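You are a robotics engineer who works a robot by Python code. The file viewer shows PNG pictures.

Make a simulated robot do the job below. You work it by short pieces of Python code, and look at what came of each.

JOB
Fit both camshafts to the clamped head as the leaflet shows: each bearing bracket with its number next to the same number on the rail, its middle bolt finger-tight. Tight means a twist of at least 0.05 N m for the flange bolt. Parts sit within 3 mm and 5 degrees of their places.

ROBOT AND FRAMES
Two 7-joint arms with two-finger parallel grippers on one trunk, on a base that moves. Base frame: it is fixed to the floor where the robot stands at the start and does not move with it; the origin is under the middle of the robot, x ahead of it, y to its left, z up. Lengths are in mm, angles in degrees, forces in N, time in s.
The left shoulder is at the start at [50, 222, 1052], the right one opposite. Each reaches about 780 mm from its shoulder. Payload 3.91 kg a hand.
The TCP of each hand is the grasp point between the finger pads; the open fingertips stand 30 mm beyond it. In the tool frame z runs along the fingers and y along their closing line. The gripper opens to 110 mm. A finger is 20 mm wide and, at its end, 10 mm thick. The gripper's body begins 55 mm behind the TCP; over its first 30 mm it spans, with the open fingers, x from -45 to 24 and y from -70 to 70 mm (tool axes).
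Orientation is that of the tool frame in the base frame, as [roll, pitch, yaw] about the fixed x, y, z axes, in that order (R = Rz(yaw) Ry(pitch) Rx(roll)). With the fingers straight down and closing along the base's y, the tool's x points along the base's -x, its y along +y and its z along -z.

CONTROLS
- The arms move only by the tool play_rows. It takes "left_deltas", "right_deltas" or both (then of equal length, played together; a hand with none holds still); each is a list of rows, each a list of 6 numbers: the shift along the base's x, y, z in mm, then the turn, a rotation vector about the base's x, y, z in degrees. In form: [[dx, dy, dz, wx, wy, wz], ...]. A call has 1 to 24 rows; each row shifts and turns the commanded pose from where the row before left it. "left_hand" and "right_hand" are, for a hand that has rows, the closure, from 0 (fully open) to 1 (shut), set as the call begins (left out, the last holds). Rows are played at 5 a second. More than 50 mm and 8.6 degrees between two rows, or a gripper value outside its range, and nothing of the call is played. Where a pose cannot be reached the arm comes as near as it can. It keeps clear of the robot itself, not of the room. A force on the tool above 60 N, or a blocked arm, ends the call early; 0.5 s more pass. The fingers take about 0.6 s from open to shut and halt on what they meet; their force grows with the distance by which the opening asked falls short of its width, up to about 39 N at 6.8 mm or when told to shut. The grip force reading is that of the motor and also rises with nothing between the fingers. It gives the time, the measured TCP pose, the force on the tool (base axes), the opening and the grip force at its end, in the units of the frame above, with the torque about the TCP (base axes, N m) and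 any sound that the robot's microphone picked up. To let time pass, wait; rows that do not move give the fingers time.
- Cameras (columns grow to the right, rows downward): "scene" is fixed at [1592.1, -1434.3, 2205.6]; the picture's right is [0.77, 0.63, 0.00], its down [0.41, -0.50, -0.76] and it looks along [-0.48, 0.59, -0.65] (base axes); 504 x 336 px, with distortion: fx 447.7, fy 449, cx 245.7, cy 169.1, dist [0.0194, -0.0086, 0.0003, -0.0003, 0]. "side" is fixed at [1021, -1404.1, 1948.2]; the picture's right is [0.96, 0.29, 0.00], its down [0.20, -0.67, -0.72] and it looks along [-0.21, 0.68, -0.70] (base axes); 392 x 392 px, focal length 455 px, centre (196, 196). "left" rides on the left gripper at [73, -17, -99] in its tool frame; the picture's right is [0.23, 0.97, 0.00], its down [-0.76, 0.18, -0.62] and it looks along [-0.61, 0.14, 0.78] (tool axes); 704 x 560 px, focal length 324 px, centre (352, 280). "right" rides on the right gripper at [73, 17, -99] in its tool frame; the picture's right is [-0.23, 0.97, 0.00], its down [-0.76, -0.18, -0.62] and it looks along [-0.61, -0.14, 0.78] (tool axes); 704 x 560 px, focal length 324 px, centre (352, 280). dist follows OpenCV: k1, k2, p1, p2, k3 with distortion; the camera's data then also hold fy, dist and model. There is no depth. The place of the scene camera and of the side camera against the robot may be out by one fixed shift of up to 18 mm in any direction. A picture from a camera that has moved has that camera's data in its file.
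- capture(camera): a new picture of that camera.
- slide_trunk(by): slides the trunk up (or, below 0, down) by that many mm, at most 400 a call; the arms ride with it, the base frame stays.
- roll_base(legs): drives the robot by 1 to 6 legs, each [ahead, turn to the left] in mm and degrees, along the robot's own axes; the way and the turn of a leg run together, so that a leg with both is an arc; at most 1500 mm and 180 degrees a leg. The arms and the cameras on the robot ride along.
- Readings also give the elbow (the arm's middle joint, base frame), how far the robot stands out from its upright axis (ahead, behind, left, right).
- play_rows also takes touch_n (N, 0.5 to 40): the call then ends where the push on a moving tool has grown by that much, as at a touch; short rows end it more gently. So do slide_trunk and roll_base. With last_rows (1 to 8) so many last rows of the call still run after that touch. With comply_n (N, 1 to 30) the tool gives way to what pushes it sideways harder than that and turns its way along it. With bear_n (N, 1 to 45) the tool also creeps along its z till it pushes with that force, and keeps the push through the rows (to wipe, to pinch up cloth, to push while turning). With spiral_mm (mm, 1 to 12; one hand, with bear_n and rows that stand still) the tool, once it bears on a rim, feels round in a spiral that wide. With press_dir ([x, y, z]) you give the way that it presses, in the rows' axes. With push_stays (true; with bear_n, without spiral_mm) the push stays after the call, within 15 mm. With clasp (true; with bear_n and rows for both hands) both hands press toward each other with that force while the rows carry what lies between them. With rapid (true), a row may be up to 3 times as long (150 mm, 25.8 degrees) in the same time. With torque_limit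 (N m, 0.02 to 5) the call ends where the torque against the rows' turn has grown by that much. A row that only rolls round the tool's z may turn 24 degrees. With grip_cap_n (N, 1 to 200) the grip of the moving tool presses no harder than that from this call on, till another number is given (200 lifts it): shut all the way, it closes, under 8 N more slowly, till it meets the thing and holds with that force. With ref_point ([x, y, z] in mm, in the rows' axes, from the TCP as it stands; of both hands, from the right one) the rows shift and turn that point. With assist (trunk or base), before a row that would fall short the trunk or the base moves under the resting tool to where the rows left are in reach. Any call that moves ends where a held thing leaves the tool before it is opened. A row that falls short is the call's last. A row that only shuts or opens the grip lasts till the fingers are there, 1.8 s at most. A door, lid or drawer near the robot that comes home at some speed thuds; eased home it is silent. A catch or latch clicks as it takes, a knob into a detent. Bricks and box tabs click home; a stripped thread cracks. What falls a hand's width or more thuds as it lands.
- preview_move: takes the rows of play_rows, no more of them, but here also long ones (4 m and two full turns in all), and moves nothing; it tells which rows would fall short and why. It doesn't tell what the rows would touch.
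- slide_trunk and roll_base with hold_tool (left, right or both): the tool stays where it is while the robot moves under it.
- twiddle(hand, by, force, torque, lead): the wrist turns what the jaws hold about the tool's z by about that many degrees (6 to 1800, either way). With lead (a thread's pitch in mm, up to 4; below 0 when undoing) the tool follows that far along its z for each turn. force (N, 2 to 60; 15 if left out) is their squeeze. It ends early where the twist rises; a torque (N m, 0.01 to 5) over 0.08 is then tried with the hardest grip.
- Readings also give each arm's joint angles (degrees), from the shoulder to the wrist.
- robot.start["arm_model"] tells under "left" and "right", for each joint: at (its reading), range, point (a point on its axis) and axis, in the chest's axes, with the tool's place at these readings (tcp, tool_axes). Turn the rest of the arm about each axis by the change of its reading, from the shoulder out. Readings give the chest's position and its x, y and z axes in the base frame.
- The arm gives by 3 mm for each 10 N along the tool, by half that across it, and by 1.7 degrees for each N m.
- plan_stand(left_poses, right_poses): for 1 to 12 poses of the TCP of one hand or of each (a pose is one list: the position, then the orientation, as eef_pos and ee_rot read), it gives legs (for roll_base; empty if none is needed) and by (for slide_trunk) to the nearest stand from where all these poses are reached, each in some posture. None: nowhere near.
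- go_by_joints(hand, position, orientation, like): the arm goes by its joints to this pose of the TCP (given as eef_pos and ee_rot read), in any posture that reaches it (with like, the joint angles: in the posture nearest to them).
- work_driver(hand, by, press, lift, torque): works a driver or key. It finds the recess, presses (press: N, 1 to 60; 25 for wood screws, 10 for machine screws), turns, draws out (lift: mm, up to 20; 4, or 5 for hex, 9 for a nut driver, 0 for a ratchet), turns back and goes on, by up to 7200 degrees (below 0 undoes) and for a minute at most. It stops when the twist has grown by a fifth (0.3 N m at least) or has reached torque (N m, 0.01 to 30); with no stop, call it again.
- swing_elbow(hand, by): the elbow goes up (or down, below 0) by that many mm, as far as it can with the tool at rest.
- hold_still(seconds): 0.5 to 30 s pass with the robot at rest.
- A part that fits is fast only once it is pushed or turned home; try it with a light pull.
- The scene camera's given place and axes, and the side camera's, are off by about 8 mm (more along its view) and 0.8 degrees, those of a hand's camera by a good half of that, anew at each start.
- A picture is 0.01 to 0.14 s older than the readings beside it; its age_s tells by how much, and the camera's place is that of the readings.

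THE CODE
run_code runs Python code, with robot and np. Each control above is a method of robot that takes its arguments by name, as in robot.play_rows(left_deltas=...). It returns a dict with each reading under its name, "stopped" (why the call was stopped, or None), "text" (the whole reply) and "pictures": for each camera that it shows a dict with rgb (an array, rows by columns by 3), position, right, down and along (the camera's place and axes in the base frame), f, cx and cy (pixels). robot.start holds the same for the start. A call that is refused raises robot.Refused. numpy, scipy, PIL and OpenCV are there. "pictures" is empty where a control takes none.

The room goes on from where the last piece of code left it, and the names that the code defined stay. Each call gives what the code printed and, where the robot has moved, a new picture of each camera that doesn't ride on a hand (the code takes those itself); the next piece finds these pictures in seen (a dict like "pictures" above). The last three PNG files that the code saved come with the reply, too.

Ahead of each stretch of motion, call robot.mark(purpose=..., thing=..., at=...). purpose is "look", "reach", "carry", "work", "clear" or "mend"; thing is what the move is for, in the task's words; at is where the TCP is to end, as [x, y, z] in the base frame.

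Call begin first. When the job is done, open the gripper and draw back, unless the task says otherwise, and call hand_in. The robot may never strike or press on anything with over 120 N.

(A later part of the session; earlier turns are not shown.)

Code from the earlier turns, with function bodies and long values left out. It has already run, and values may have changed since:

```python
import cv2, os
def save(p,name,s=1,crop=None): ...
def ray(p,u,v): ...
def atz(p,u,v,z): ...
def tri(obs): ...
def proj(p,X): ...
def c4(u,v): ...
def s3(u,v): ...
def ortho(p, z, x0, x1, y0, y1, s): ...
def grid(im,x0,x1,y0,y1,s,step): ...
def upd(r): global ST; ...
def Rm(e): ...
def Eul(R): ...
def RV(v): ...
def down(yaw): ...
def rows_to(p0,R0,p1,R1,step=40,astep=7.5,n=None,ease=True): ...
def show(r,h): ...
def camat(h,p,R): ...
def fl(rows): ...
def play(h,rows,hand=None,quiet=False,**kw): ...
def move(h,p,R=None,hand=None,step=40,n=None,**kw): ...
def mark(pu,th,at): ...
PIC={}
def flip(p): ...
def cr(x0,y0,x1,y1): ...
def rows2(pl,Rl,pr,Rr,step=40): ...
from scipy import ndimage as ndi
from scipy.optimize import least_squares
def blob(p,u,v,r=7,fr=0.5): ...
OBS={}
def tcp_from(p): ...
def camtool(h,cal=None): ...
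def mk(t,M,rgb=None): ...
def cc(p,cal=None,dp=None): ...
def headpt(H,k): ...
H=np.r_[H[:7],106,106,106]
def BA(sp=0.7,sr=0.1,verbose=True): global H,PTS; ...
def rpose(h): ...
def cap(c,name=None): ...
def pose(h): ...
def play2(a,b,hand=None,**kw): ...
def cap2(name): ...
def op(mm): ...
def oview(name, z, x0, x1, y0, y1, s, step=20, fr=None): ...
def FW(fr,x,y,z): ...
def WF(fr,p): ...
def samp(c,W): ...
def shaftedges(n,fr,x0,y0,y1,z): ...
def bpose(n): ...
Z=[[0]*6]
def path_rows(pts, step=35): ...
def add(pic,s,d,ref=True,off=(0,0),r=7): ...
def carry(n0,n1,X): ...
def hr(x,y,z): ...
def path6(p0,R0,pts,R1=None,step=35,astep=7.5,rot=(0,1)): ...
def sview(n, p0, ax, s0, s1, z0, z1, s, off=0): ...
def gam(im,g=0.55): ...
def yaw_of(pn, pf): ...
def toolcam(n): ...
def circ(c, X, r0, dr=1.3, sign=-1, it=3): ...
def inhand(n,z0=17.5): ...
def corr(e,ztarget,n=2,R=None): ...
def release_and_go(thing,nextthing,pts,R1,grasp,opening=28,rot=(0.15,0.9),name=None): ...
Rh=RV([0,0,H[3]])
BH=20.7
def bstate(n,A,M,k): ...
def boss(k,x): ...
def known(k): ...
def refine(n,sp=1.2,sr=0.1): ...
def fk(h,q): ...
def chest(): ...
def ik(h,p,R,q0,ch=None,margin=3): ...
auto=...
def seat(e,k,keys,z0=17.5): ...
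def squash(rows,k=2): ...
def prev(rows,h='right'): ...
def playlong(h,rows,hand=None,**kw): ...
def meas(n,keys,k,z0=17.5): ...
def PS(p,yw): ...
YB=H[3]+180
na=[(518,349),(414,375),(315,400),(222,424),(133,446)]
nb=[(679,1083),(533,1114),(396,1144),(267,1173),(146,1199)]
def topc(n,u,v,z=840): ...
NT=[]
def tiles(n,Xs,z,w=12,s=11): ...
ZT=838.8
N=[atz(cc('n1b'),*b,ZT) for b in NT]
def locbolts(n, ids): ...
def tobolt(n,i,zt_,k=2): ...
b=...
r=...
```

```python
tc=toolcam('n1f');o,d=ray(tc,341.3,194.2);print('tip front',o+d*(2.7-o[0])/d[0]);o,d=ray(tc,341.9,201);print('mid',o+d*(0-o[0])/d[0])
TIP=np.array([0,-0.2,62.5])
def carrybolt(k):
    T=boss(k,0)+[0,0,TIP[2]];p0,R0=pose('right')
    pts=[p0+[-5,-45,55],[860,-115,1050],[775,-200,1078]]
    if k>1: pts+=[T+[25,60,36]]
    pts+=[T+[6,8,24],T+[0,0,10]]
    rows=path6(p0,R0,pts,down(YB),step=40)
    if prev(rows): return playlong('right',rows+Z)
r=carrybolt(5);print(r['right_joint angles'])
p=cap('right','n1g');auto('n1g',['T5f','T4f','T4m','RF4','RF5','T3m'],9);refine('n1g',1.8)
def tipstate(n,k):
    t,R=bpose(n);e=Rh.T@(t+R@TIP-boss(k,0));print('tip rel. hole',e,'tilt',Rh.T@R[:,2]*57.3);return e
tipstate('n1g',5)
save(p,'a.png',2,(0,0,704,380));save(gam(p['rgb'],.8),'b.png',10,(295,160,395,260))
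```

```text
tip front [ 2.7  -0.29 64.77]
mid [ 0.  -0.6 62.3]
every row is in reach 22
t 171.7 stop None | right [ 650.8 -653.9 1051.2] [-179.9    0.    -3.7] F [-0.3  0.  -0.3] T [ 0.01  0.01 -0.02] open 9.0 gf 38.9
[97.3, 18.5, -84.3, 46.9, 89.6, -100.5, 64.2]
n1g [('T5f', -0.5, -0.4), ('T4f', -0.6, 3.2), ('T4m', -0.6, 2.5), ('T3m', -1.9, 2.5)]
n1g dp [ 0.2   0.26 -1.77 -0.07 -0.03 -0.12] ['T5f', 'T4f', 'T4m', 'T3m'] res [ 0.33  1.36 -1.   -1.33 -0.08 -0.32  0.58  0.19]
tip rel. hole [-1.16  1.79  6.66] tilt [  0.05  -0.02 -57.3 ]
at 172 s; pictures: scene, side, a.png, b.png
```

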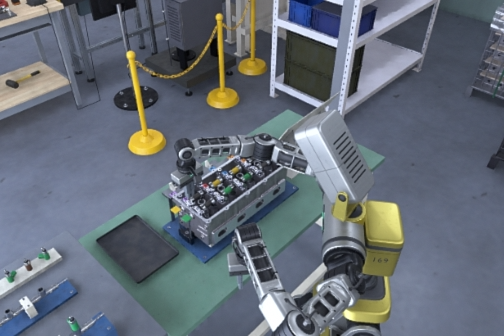

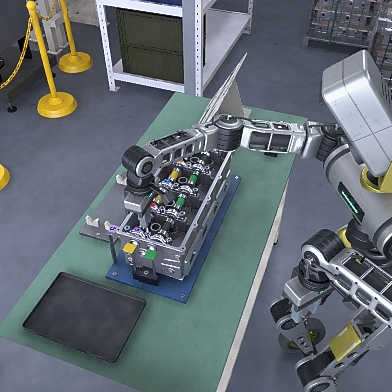

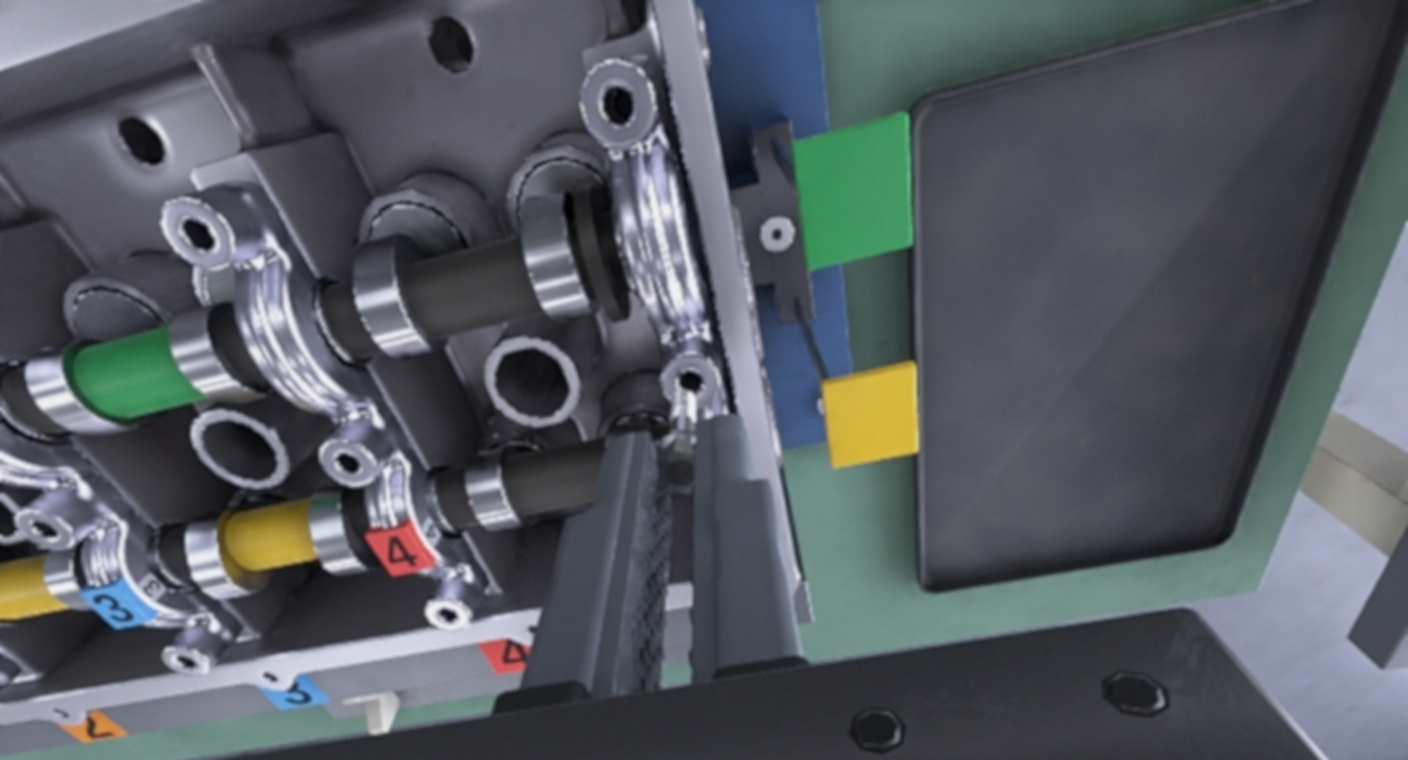

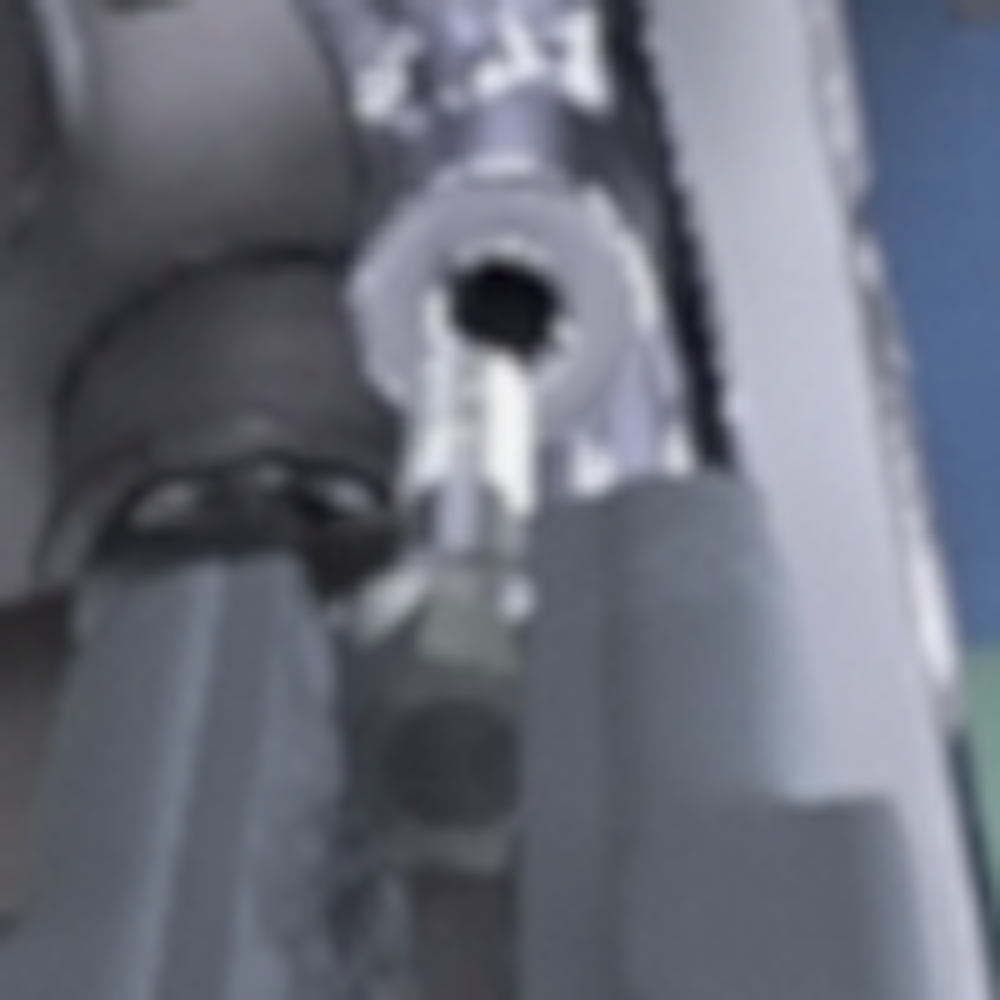

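```python
TIP=np.array([0,-0.4,64.5])
add('n1g',1,dict(T5m=(345.3,190.5)),ref=False);auto('n1g',['T4n','T3n'],6)
for n,ks in[('b5h',['T5f','T5m','T5n','T4f','T4m']),('b2h',['T2f','T2m','T2n','T3m','T3n','M1']),('b3h',['T3n','T3m','T3f','T4n','T4m','M2']),('b4h',['T4n','T4m','T4f']),('b1h',['T1n','T1m','T1f','T2n','T2m','PB']),('b1i',['T1n','T1m','T2n','T2m','T3n','T3m','T3f','PB'])]:
    auto(n,ks,8)
BO={k:np.zeros(3) for k in range(1,6)}
def boss(k,x): return headpt(H,'M%d'%k)+Rh@np.array([x+BO[k][0],BO[k][1]+x*BO[k][2]/63,BH])
pics=sorted({p for p,k in OBS if k[0]=='T'}-{'far_r'})
kk=[(p,k) for p,k in OBS if p in pics and(k[0] in'TM' or k=='PB')]
def f(x):
    global BH
    for k in range(1,6): BO[k]=x[3*k-3:3*k]
    BH=x[15];dp=dict(zip(pics,x[16:].reshape(-1,6)));cams={p:cc(PIC[p],None,dp[p]) for p in pics}
    return np.concatenate([(proj(cams[p],known(k))-OBS[(p,k)])/.3 for p,k in kk]+[x[:15]/.6]+[np.r_[d[:3]/1.5,d[3:]/.12] for d in dp.values()])
s=least_squares(f,np.r_[np.zeros(15),20.7,np.zeros(6*len(pics))],loss='soft_l1');f(s.x)
print(BO,BH,np.sqrt((s.fun[:2*len(kk)]**2).mean())*.3)
refine('n1g',1.8);e=tipstate('n1g',5)
```

```text
n1g [('T4n', -0.2, -1.1), ('T3n', -1.2, -1.2)]
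b5h [('T5f', 1.8, 4.2), ('T5m', 2.3, 2.5), ('T5n', 1.5, 1.1), ('T4f', 4.1, 7.1), ('T4m', 2.4, 4.2)]
b2h [('T2f', 0.2, 9.8), ('T2m', -0.8, 5.1), ('T2n', -1.8, 3.5), ('T3m', -3.4, 6.9), ('T3n', -2.6, 3.1), ('M1', 1.3, 1.7)]
b3h [('T3n', 4.8, 1.2), ('T3m', 3.0, 0.2), ('T3f', 2.3, 0.1), ('T4n', 1.9, 0.7), ('T4m', 1.4, 0.5), ('M2', 1.7, 1.3)]
b4h [('T4n', -0.1, -0.6), ('T4m', -0.4, -0.5), ('T4f', -0.2, -0.4)]
b1h [('T1n', 2.1, -0.9), ('T1m', 1.4, -1.4), ('T1f', 5.7, 0.4), ('T2n', 3.0, -1.4), ('T2m', 1.8, -1.3), ('PB', 0.7, -0.6)]
b1i [('T1n', 2.5, 0.3), ('T1m', 1.7, -0.2), ('T2n', 3.3, -0.4), ('T2m', 1.9, -0.5), ('T3n', 1.4, -0.6), ('T3f', 0.4, -0.7), ('PB', 1.0, -0.1)]
{1: array([-0.14,  0.44,  0.18]), 2: array([-0.4 ,  0.55, -0.29]), 3: array([-0.43,  0.09, -0.05]), 4: array([-0.57, -0.56,  0.  ]), 5: array([ 0.72, -1.48,  0.23])} 20.99627278073265 0.391358977303358
n1g dp [ 0.44 -1.27 -0.05 -0.1   0.05  0.02] ['T5f', 'T4f', 'T4m', 'T3m', 'T5m', 'T4n', 'T3n'] res [-0.04 -0.09 -0.05 -0.22 -0.08 -0.33  0.24 -0.33 -0.03  0.37 -0.27  0.48  0.37  0.36]
tip rel. hole [-1.62  1.91  6.09] tilt [ -0.03  -0.06 -57.3 ]
at 172 s; pictures: none, as the robot has not moved
```

```python
KEYS={5:['T5f','T4f','T4m','T4n','T3m'],4:['T4f','T3f','T3m','T3n','T5m','T5n'],3:['T3f','T2f','T2m','T2n','T4n'],2:['T2f','T1f','T1m','T1n','T3n'],1:['T1f','T2n','D1']}
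def mtip(n,k):
    p=cap('right',n);auto(n,KEYS[k],8);refine(n,1.8);auto(n,KEYS[k],3);refine(n,1.8);e=tipstate(n,k)
    save(p,'a.png',2,(0,0,704,380));save(gam(p['rgb'],.8),'b.png',8,(295,160,395,260));return e
r=play('right',[hr(-e[0]/2,-e[1]/2,(2.2-e[2])/2)]*2+Z,touch_n=4)
e=mtip('n1h',5)
```

```text
t 172.5 stop None | right [ 654.7 -656.4 1048.4] [-179.9    0.    -3.7] F [ 0.5 -0.3  0.7] T [-0.03  0.02 -0.01] open 9.0 gf 39.2
n1h [('T5f', -3.6, 3.3), ('T4f', -2.5, 3.1), ('T4m', -2.3, 2.4), ('T4n', -2.9, 1.4), ('T3m', -2.7, 2.3)]
n1h dp [ 0.67 -1.8  -0.42 -0.09 -0.02  0.03] ['T5f', 'T4f', 'T4m', 'T4n', 'T3m'] res [ 0.02  0.19 -0.41 -0.15 -0.23 -0.19  0.64  0.37  0.31 -0.22]
n1h [('T5f', -0.0, -0.2), ('T4f', 0.5, 0.2), ('T4m', 0.2, 0.2), ('T4n', 0.5, -0.4), ('T3m', -0.3, 0.1)]
n1h dp [ 0.69 -1.7  -0.41 -0.09  0.01  0.  ] ['T5f', 'T4f', 'T4m', 'T4n', 'T3m'] res [ 0.17  0.07 -0.35 -0.14  0.   -0.17 -0.28  0.37  0.56 -0.08]
tip rel. hole [1.54 0.08 2.63] tilt [ -0.05   0.03 -57.3 ]
at 173 s; pictures: scene, side, a.png, b.png
```

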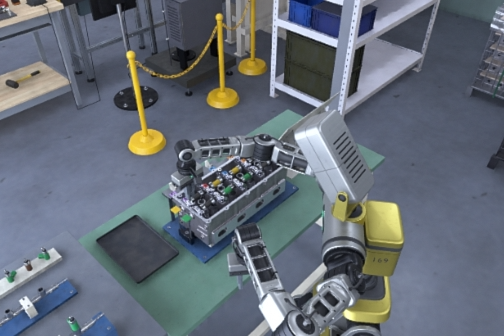

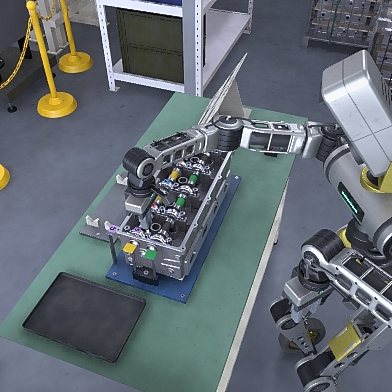

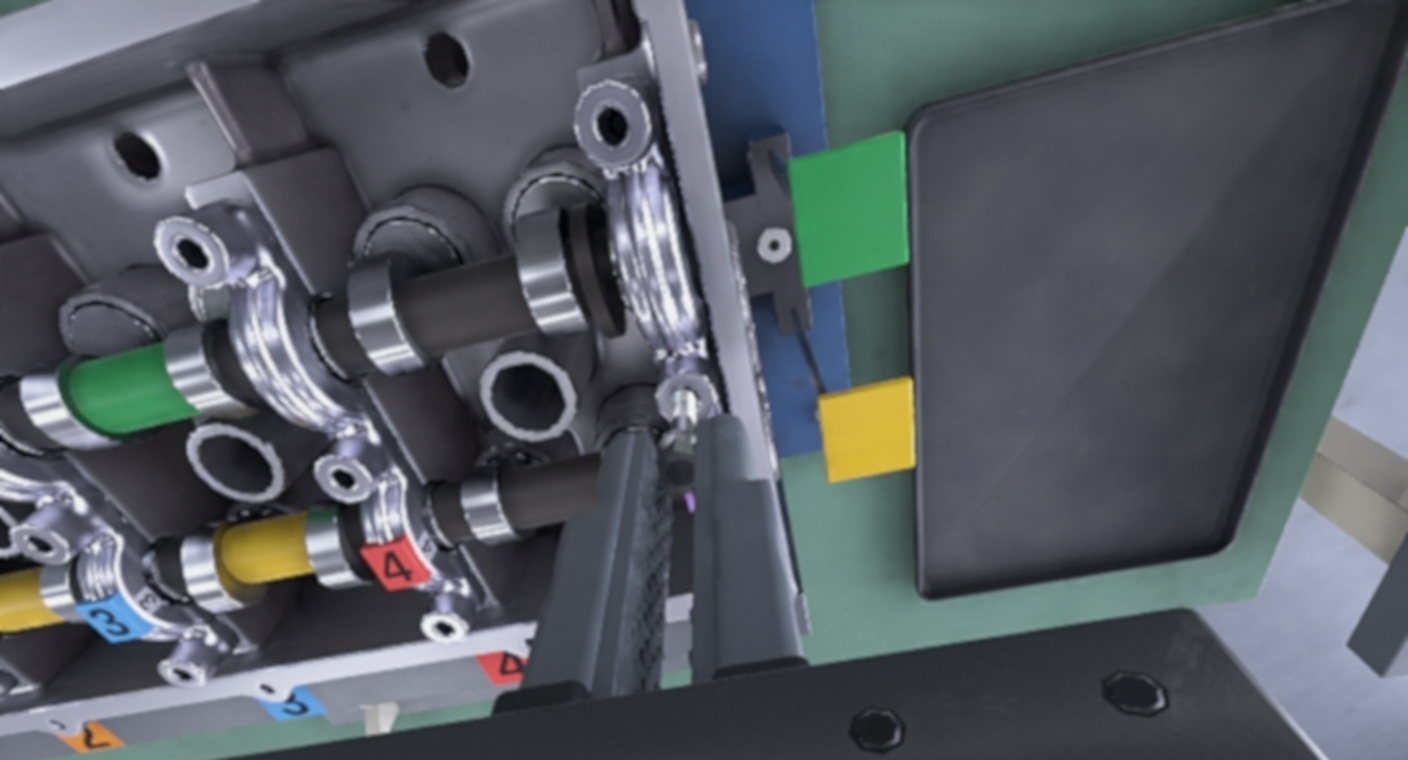

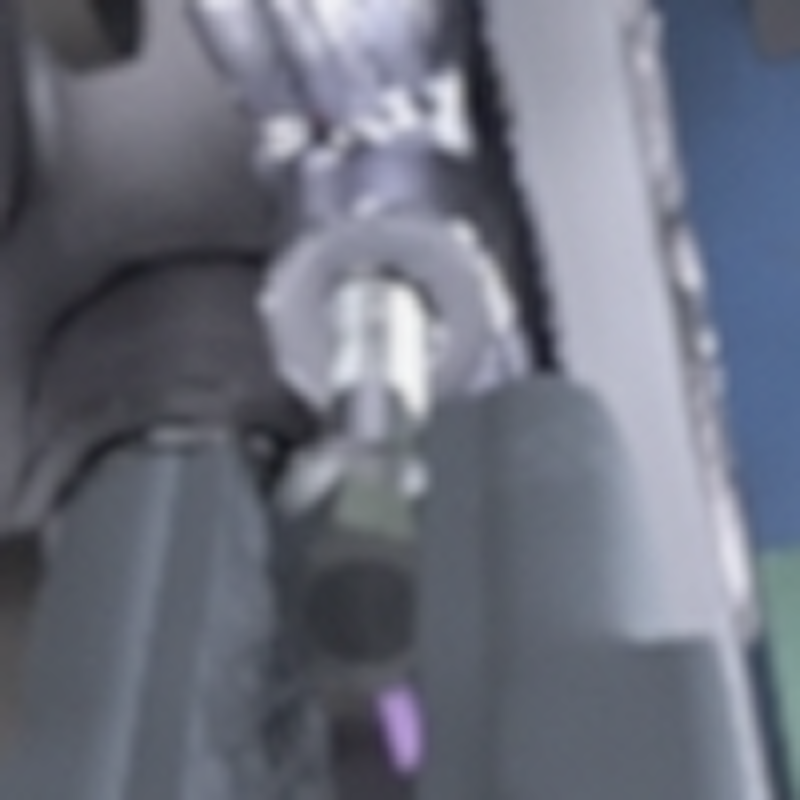

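```python
r=play('right',[hr(-1.2,0,-1),hr(0,0,-2),hr(0,0,-2),hr(0,0,-2),hr(0,0,-2)]+Z,touch_n=4)
e=mtip('n1i',5)
if r['stopped'] is None and e[2]<-4 and r['right_contact_force'][2]<2:
    r=play('right',[hr(0,0,-3)]*8+Z,touch_n=4)
    e=mtip('n1j',5)
```

```text
t 174.1 stop None | right [ 653.8 -655.2 1039.9] [-179.9    0.    -3.7] F [0.  0.4 0.4] T [-0.05  0.    0.01] open 9.0 gf 39.2
n1i [('T5f', -1.4, 8.1), ('T4f', 1.3, 6.3), ('T4m', 0.1, 3.9), ('T4n', -0.3, 3.1)]
n1i dp [ 2.25 -1.53 -0.09 -0.   -0.03  0.01] ['T5f', 'T4f', 'T4m', 'T4n'] res [ 0.06 -0.06 -0.12  0.07  0.1   0.13 -0.01 -0.23]
n1i [('T5f', -0.1, 0.1), ('T4f', 0.1, -0.0), ('T4m', -0.1, -0.2), ('T4n', 0.3, -0.5)]
n1i dp [ 2.28 -1.59  0.15 -0.    0.02  0.  ] ['T5f', 'T4f', 'T4m', 'T4n'] res [-0.05 -0.1   0.04 -0.03  0.19 -0.01 -0.18  0.15]
tip rel. hole [ 0.03 -0.21 -6.57] tilt [ -0.08   0.19 -57.3 ]
t 176.2 stop stopped in row 8 (right hand): the force on the tool changed by as much as was asked; the commanded pose now lies on the row's line, as far along as the tool got | right [ 653.5 -656.4 1023.6] [-179.9    0.    -3.7] F [ 0.  -0.3  0.6] T [0.   0.01 0.03] open 9.0 gf 39.3
n1j [('T5f', -1.2, 3.9), ('T4f', 1.7, 2.5), ('T4m', 0.2, 0.9)]
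n1j dp [ 0.98 -1.02  0.87  0.   -0.01  0.02] ['T5f', 'T4f', 'T4m'] res [-0.03 -0.02 -0.1  -0.02  0.19  0.04]
n1j [('T5f', 0.0, 0.0), ('T4f', -0.0, 0.0), ('T4m', -0.2, -0.0)]
n1j dp [ 0.98 -1.01  0.82  0.   -0.01  0.02] ['T5f', 'T4f', 'T4m'] res [-0.03 -0.03 -0.07 -0.03  0.15  0.07]
tip rel. hole [  0.47   0.45 -22.43] tilt [  0.01   0.06 -57.3 ]
at 176 s; pictures: scene, side, a.png, b.png
```

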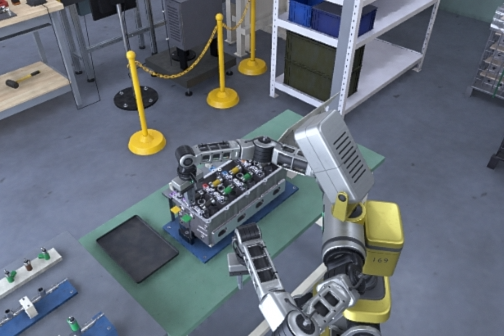

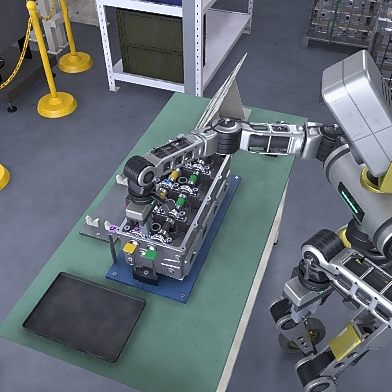

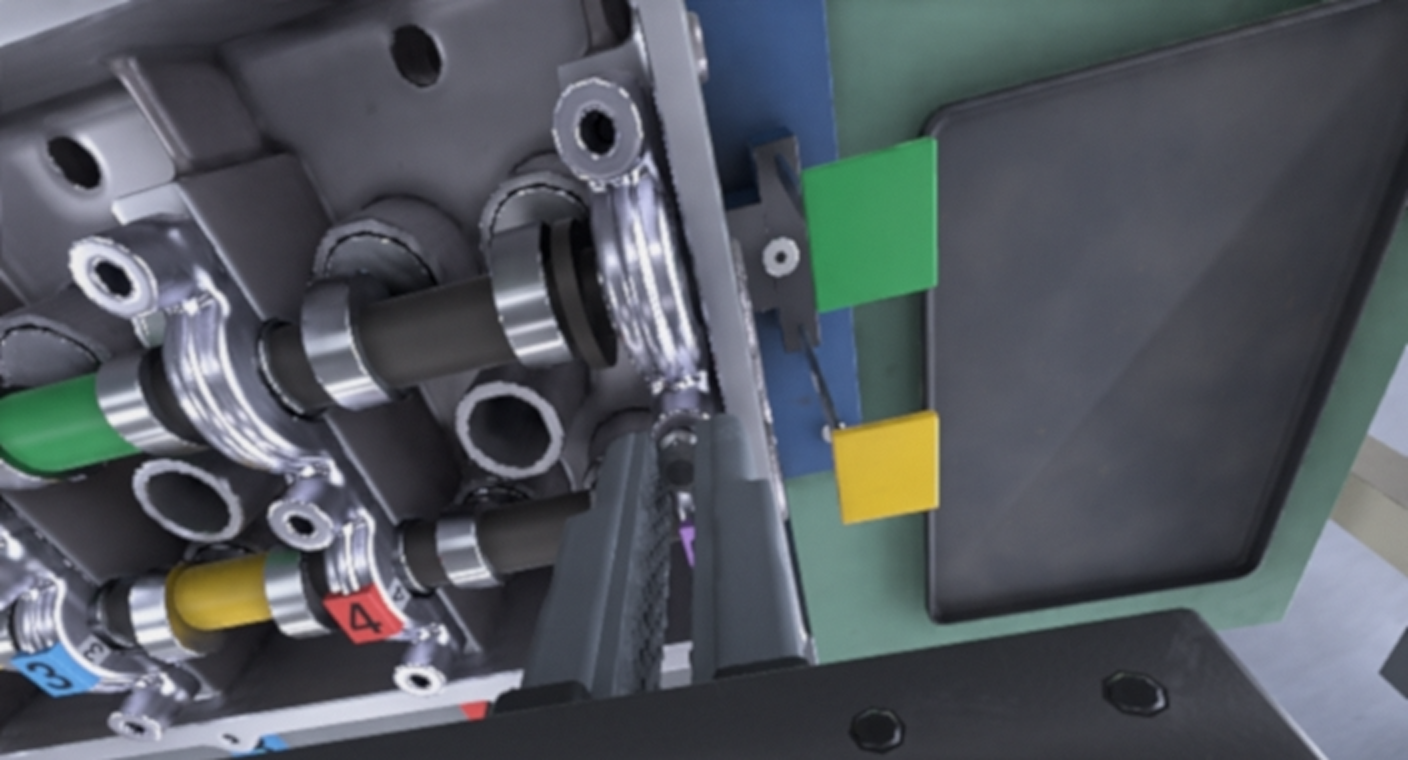

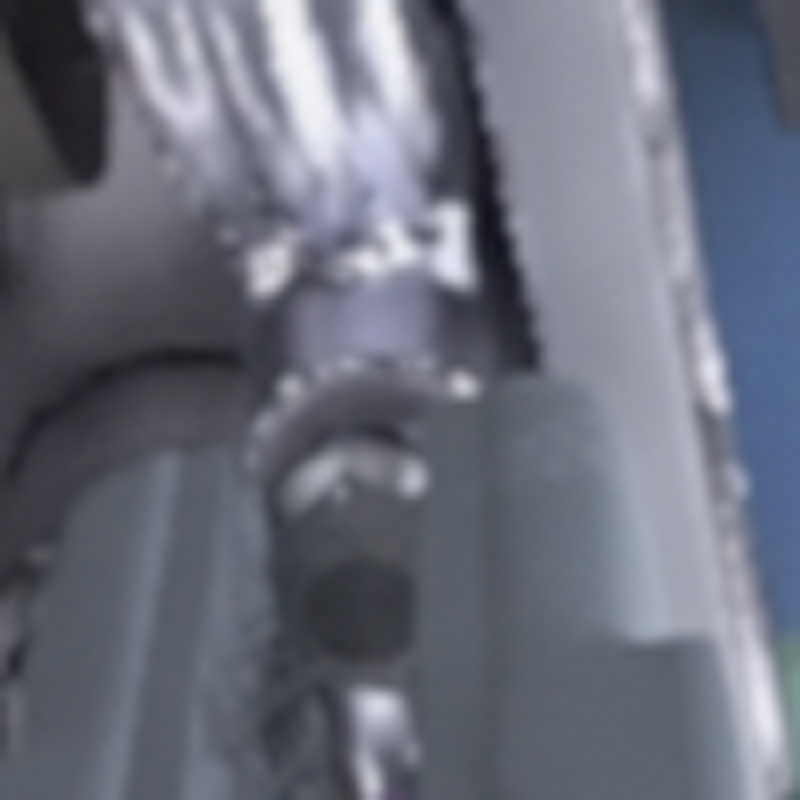

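```python
mark('work','flange bolt',boss(5,0)+[0,0,32.5])
r=upd(robot.twiddle(hand='right',by=720,lead=1.0));print(r['text'])
p=cap('right','n1k');print(p['tcp'][0],Eul(p['tcp'][1]))
save(p,'a.png',2,(0,0,704,380));save(gam(p['rgb'],.8),'b.png',8,(295,170,395,270))
```

```text
t: 213.2
left_eef_pos: [1091.5, -841.9, 1096.4]
left_ee_rot: [179.9, -0.1, -42.3]
left_contact_force: [0.2, 0.0, -0.6]
left_mean force: [0.39, 0.13, -0.09]
left_ft_torque: [0.0, -0.01, 0.01]
left_opening: 33.8
left_gripper_force: 0.1
left_joint angles: [135.3, 57.7, -111.3, 126.2, 119.0, -91.2, -9.7]
left_elbow: [1344.0, -980.7, 1270.2]
right_eef_pos: [652.0, -654.6, 1021.1]
right_ee_rot: [-179.4, 0.3, -62.7]
right_contact_force: [-0.6, 0.4, -0.2]
right_mean force: [0.1, -0.11, -0.21]
right_ft_torque: [0.01, -0.02, 0.0]
right_opening: 17.0
right_gripper_force: 0.1
right_joint angles: [77.8, 10.3, -38.5, 48.3, 44.5, -115.2, 116.3]
right_elbow: [824.3, -450.4, 1102.4]
trunk travel left (down, up): [-393.0, 89.0]
robot x, y, heading: [1247.1, -493.6, -148.4]
stands out: [652.0, 293.0, 529.0, 334.0]
chest position: [1250.7, -492.2, 1152.4]
chest axes: [[-0.8498, -0.5271, 0.0], [0.5271, -0.8498, 0.0], [0.0, 0.0, 1.0]]
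stops so far: 1
fingers rolled: 720.0
strokes: 8
[ 650.76 -654.89 1020.66] [-179.43    0.26  -62.7 ]
at 213 s; pictures: scene, side, a.png, b.png
```

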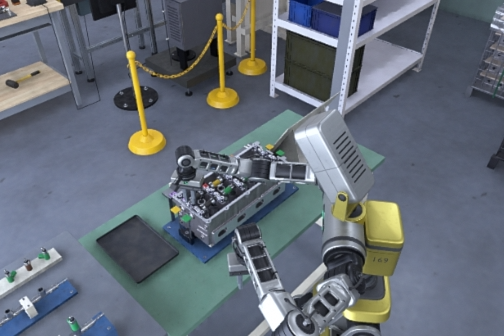

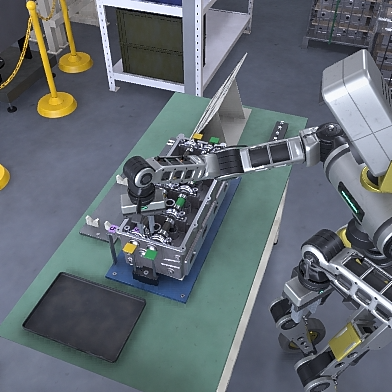

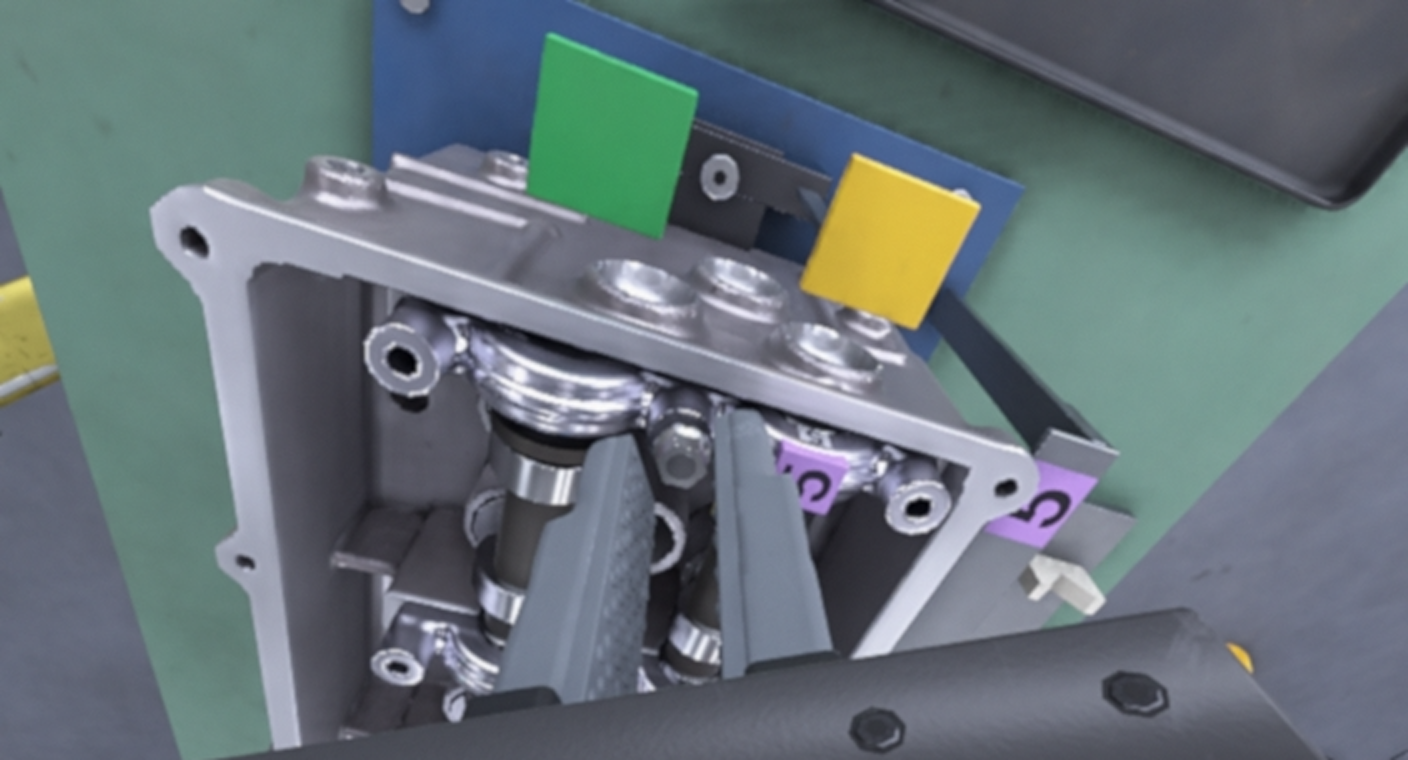

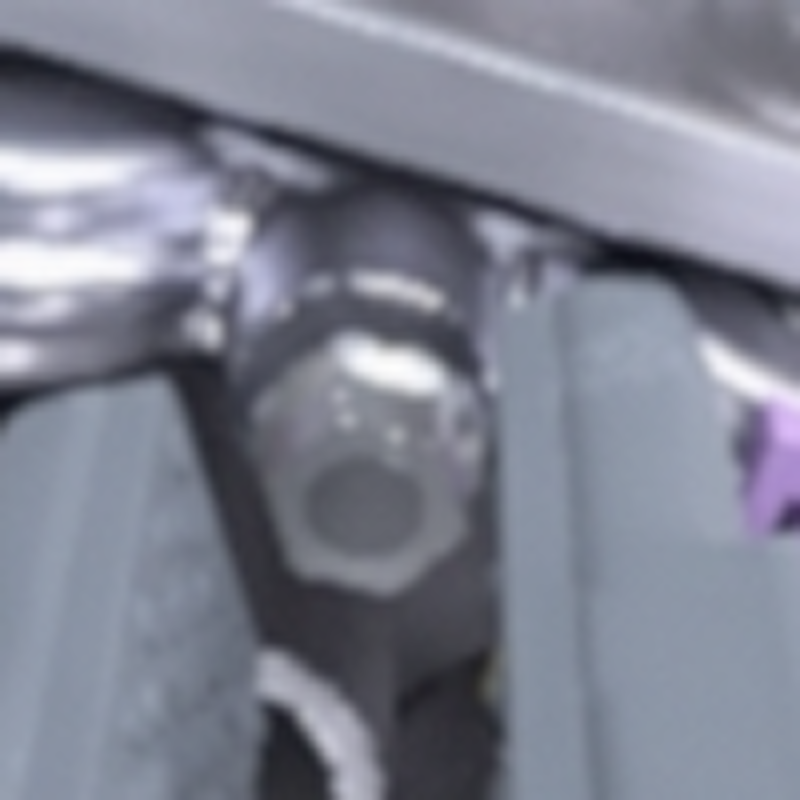

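```python
def bolttop(n,k,keys,draw=True):
    auto(n,keys,9);refine(n,1.8);auto(n,keys,3);refine(n,1.8)
    c=cc(n);G=ndi.gaussian_filter(cv2.cvtColor(c['rgb'],cv2.COLOR_RGB2GRAY).astype(np.float32),0.6)
    th=np.linspace(0,2*np.pi,24,endpoint=False);U=np.stack([np.cos(th),np.sin(th),0*th],1)
    def val(W): uv=proj(c,W)-.5;return ndi.map_coordinates(G,[uv[...,1],uv[...,0]],order=1)
    t,R=bpose(n);B=boss(k,0);X0=B+[0,0,12]
    g=np.arange(-4.5,4.51,0.25);O=np.stack([*np.meshgrid(g,g),np.zeros((len(g),len(g)))],-1).reshape(-1,1,3)+X0
    ring=val(O+U*4.1);inn=np.concatenate([val(O+U*2.4),val(O+U*1.2)],1)
    sc=np.percentile(ring,20,axis=1)-inn.mean(1)-1.5*inn.std(1)
    X,r0=circ(c,O[sc.argmax(),0],3.3,dr=0.7,sign=1);uv=proj(c,X);o,d=ray(c,*uv)
    s=((B-o)[:2]@d[:2])/(d[:2]@d[:2]);Q=o+s*d
    print('top px',uv,'r',round(r0,2),'top above boss',round(Q[2]-B[2],2),'side miss',round(np.linalg.norm((Q-B)[:2]),2),'| tcp above boss',round(t[2]-B[2],2),'top in tool',R.T@(Q-t),'tilt',Rh.T@R[:,2]*57.3)
    if draw:
        p=PIC[n];save(p,'a.png',1.5,(0,0,704,380));im=cv2.resize(gam(p['rgb'],.8)[170:270,295:395],None,fx=8,fy=8,interpolation=cv2.INTER_CUBIC)
        cv2.drawMarker(im,tuple(int(v) for v in(uv-[295,170])*8),(255,0,0),0,14,1)
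        for W in(B+U*8,):
            for q in proj(c,W): cv2.circle(im,tuple(int(v) for v in(q-[295,170])*8),2,(0,255,0),-1)
        save(im,'b.png')
    return Q[2]-B[2],R.T@(Q-t)
bolttop('n1k',5,['T5f','T5n','T4f'])
```

```text
n1k [('T5f', 4.0, 2.6), ('T5n', 1.3, 1.2), ('T4f', 2.8, 0.9)]
n1k dp [ 1.38 -1.01  0.65 -0.02  0.02 -0.04] ['T5f', 'T5n', 'T4f'] res [-0.07 -0.08  0.03  0.18  0.03 -0.12]
n1k [('T5f', 0.1, 0.1), ('T5n', -0.0, -0.2), ('T4f', -0.1, 0.1)]
n1k dp [ 1.38 -1.02  0.66 -0.02  0.02 -0.03] ['T5f', 'T5n', 'T4f'] res [-0.09 -0.09  0.02  0.18  0.07 -0.1 ]
top px [340.56 233.58] r 3.28 top above boss 12.12 side miss 0.72 | tcp above boss 40.11 top in tool [ 0.32 -0.35 27.99] tilt [  0.33   0.5  -57.3 ]
at 213 s; pictures: a.png, b.png
```

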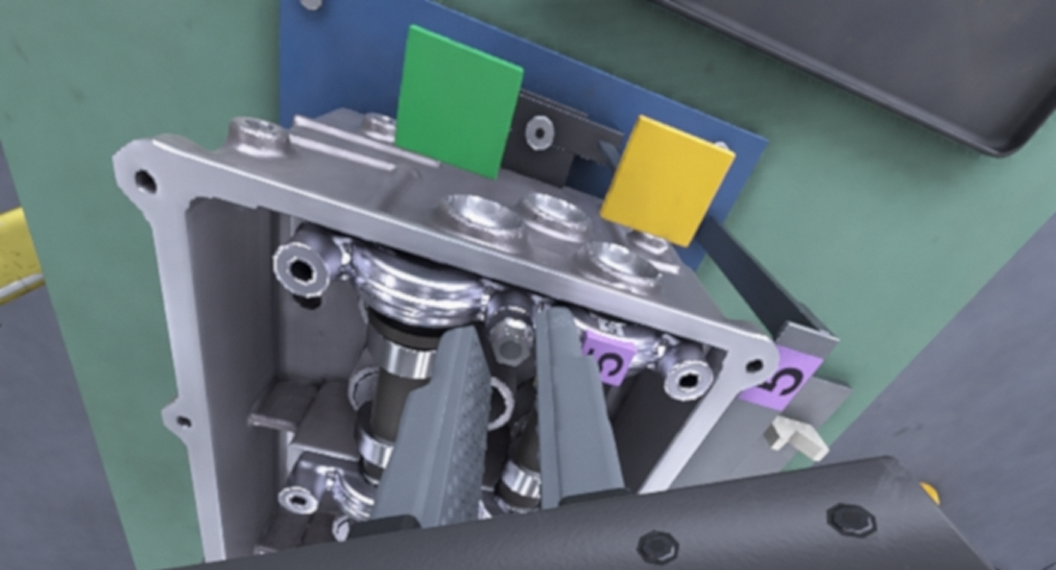

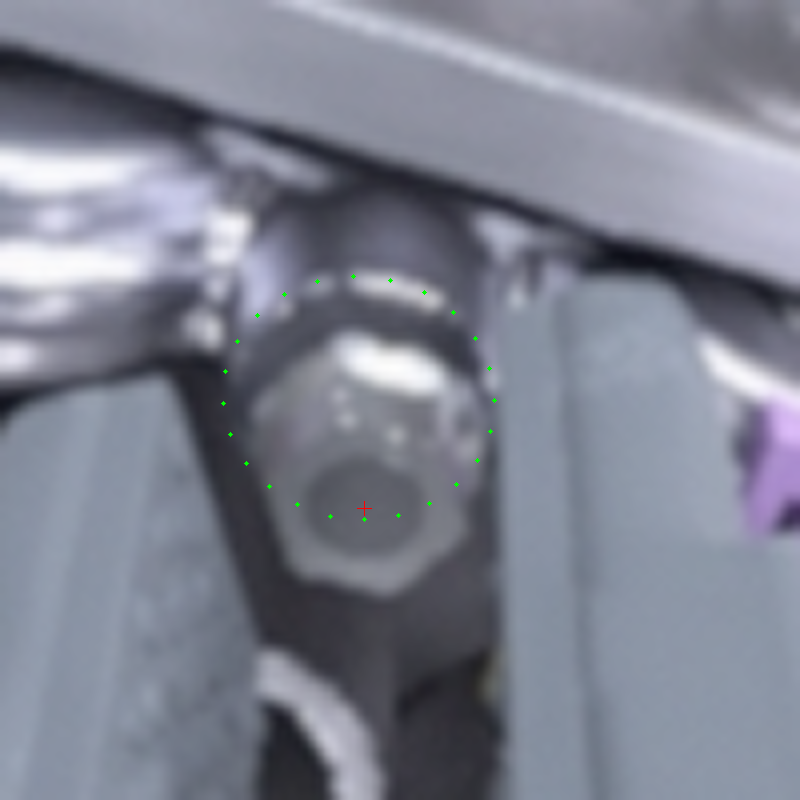

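```python
r=play('right',[hr(0,0,-2.2)]+Z);cap('right','n1l');bolttop('n1l',5,['T5f','T5n','T4f'],False)
def tw(**kw):
    r=upd(robot.twiddle(hand='right',**kw));show(r,'right');print(r['right_joint angles'],r['right_elbow'],'|',r['text'].split('stops so far')[-1].replace('\n','; '));return r
r=tw(by=720,lead=1.0)
cap('right','n1m');bolttop('n1m',5,['T5f','T5n','T4f'])
```

```text
t 213.7 stop None | right [ 653.  -655.1 1020.3] [-179.4    0.3  -62.7] F [ 0.3 -0.3  0.3] T [0.01 0.03 0.01] open 17.0 gf 0.0
n1l [('T5f', 3.2, 2.4), ('T5n', 0.1, 1.2), ('T4f', 1.9, 0.7)]
n1l dp [ 0.9  -1.2   0.83 -0.03  0.02  0.01] ['T5f', 'T5n', 'T4f'] res [-0.17 -0.04  0.05  0.11  0.17 -0.1 ]
n1l [('T5f', 0.2, 0.1), ('T5n', -0.0, -0.1), ('T4f', 0.6, -0.2)]
n1l dp [ 0.93 -1.27  0.98  0.01 -0.01 -0.03] ['T5f', 'T5n', 'T4f'] res [ 0.09  0.02  0.05 -0.02 -0.21 -0.01]
top px [340.54 235.94] r 3.22 top above boss 12.42 side miss 0.73 | tcp above boss 38.42 top in tool [ 0.28 -0.31 26.  ] tilt [  0.34   0.59 -57.3 ]
t 246.1 stop the arm has no room for the strokes | right [ 651.4 -657.  1015.6] [-179.6    0.8 -120.5] F [6.  2.  0.2] T [ 0.06 -0.14 -0.03] open 12.4 gf 14.1
[77.0, 9.0, -35.9, 46.8, 41.5, -114.9, 172.7] [822.1, -455.3, 1100.2] | : 1; fingers rolled: 329.0; strokes: 8; stopped: the arm has no room for the strokes
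n1m [('T5f', 2.3, 2.0), ('T5n', 1.5, 6.3)]
n1m dp [-0.8  -2.23  0.28 -0.01 -0.05  0.11] ['T5f', 'T5n'] res [ 0.22  0.39 -0.17 -0.29]
n1m [('T5f', -0.2, -0.4), ('T5n', 0.2, 0.3)]
n1m dp [-0.8  -2.23  0.28 -0.01 -0.04  0.11] ['T5f', 'T5n'] res [ 0.22  0.38 -0.17 -0.28]
top px [342.29 244.44] r 3.14 top above boss 10.16 side miss 1.01 | tcp above boss 34.0 top in tool [-2.85 -0.27 23.88] tilt [  0.74   0.57 -57.29]
at 246 s; pictures: scene, side, a.png, b.png
```

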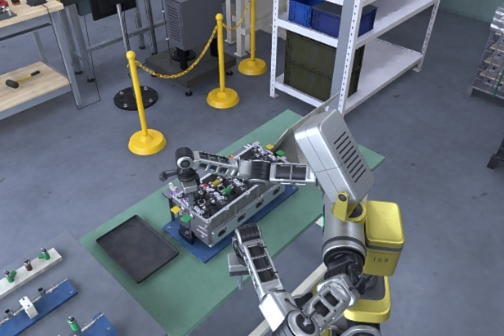

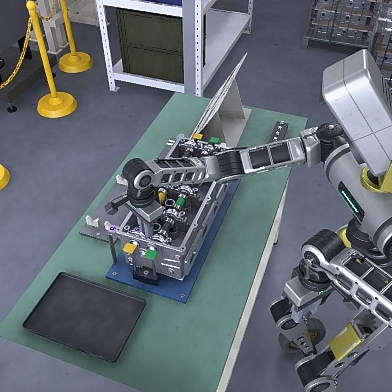

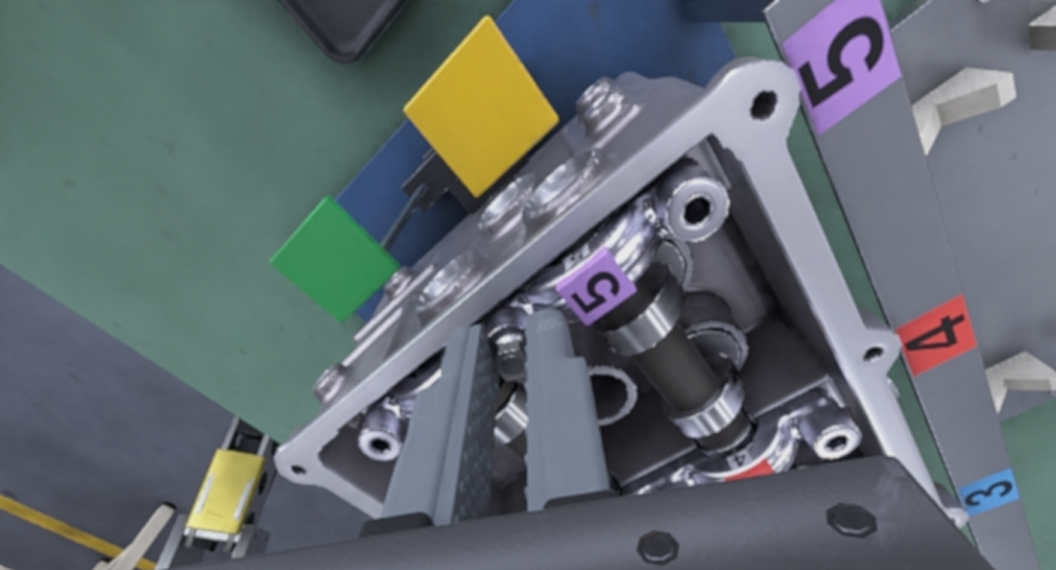

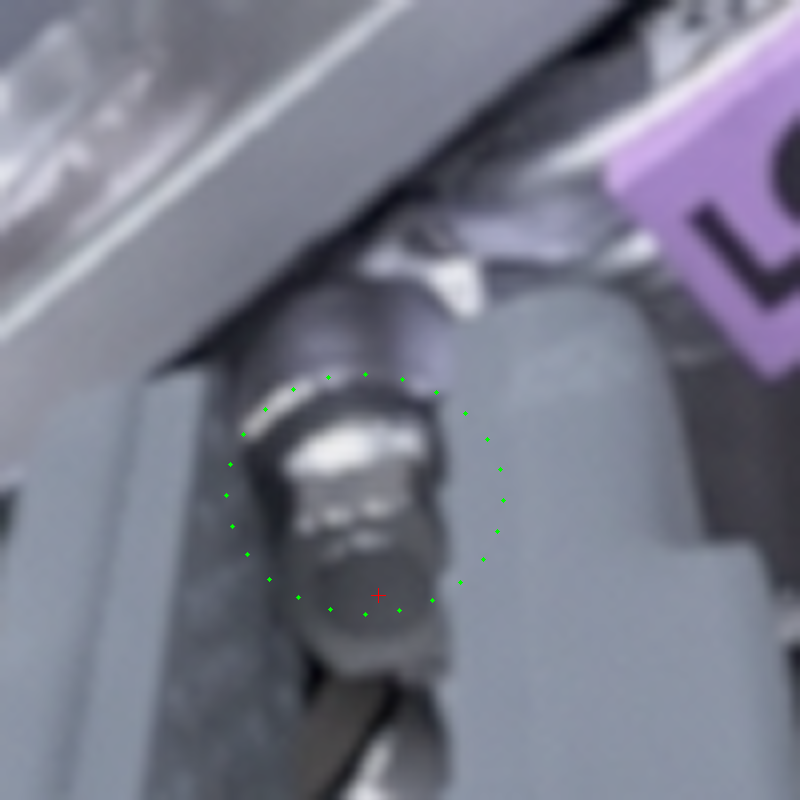

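```python
mark('mend','flange bolt',boss(5,0)+[0,0,36])
t,R=bpose('n1m')
AX5=boss(5,0)+Rh@[-0.5,0.3,0]
r=play('right',Z+[list(np.r_[(AX5+[0,0,36.5]-t),0,0,0])],op(19))
r=upd(robot.swing_elbow(hand='right',by=140));show(r,'right');print(r['right_joint angles'],r['right_elbow'])
cap('right','n1n');bolttop('n1n',5,['T5f','T5n','T4n'],False)
t,R=bpose('n1n');dyaw=(YB+60)-(Eul(R)[2]+180);dyaw=(dyaw+90)%360-90;print(dyaw)
rows=[[0,0,0,*(R[:,2]*-dyaw/8)]]*8
r=play('right',rows);print(r['right_joint angles'],r['right_elbow'])
cap('right','n1o');bolttop('n1o',5,['T5f','T5n'])
```

```text
t 247.4 stop None | right [ 651.4 -656.8 1015.6] [-179.5    0.9 -120.5] F [ 0.2 -0.6 -0.2] T [-0.01 -0.02 -0.02] open 18.5 gf 0.0
t 247.9 stop None | right [ 651.4 -656.9 1015.6] [-179.5    0.9 -120.5] F [-0.3 -0.7  0.4] T [-0.04  0.   -0.04] open 18.5 gf 0.0
[76.8, 9.0, -35.8, 47.2, 41.4, -115.2, 172.9] [823.8, -457.7, 1102.2]
n1n [('T5f', 2.5, 2.0), ('T5n', 1.5, 6.0), ('T4n', 0.3, 2.6)]
n1n dp [-0.68 -2.17  0.22 -0.01 -0.04  0.04] ['T5f', 'T5n', 'T4n'] res [ 0.21  0.36 -0.02 -0.38 -0.2   0.12]
n1n [('T5f', -0.2, -0.4), ('T5n', -0.0, 0.3), ('T4n', 0.1, -0.1)]
n1n dp [-0.69 -2.17  0.25 -0.01 -0.04  0.04] ['T5f', 'T5n', 'T4n'] res [ 0.2   0.33 -0.03 -0.35 -0.17  0.11]
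top px [341.86 244.11] r 3.22 top above boss 10.15 side miss 0.74 | tcp above boss 33.92 top in tool [-2.6  -0.4  23.82] tilt [  0.78   0.58 -57.29]
176.81551190180443
t 249.9 stop None | right [ 652.3 -657.1 1015.1] [180.   -1.   56.4] F [-0.3  0.   0.7] T [ 0.   -0.02  0.01] open 18.5 gf 0.1
[82.7, 14.5, -55.6, 47.1, 61.7, -108.9, 1.4] [812.3, -435.8, 1127.1]
n1o [('T5f', 1.2, 0.7), ('T5n', 5.3, 3.4)]
n1o dp [-0.17  1.88  0.16 -0.   -0.07 -0.87] ['T5f', 'T5n'] res [ 0.42  0.48 -0.82 -0.94]
n1o [('T5f', -0.4, -0.5), ('T5n', 1.6, 1.0)]
n1o dp [-0.18  2.13  0.42 -0.   -0.07 -1.  ] ['T5f', 'T5n'] res [ 0.43  0.48 -0.86 -0.93]
top px [342.22 238.13] r 3.26 top above boss 10.16 side miss 2.23 | tcp above boss 35.97 top in tool [-0.85  0.17 25.8 ] tilt [  0.67   0.81 -57.29]
at 250 s; pictures: scene, side, a.png, b.png
```

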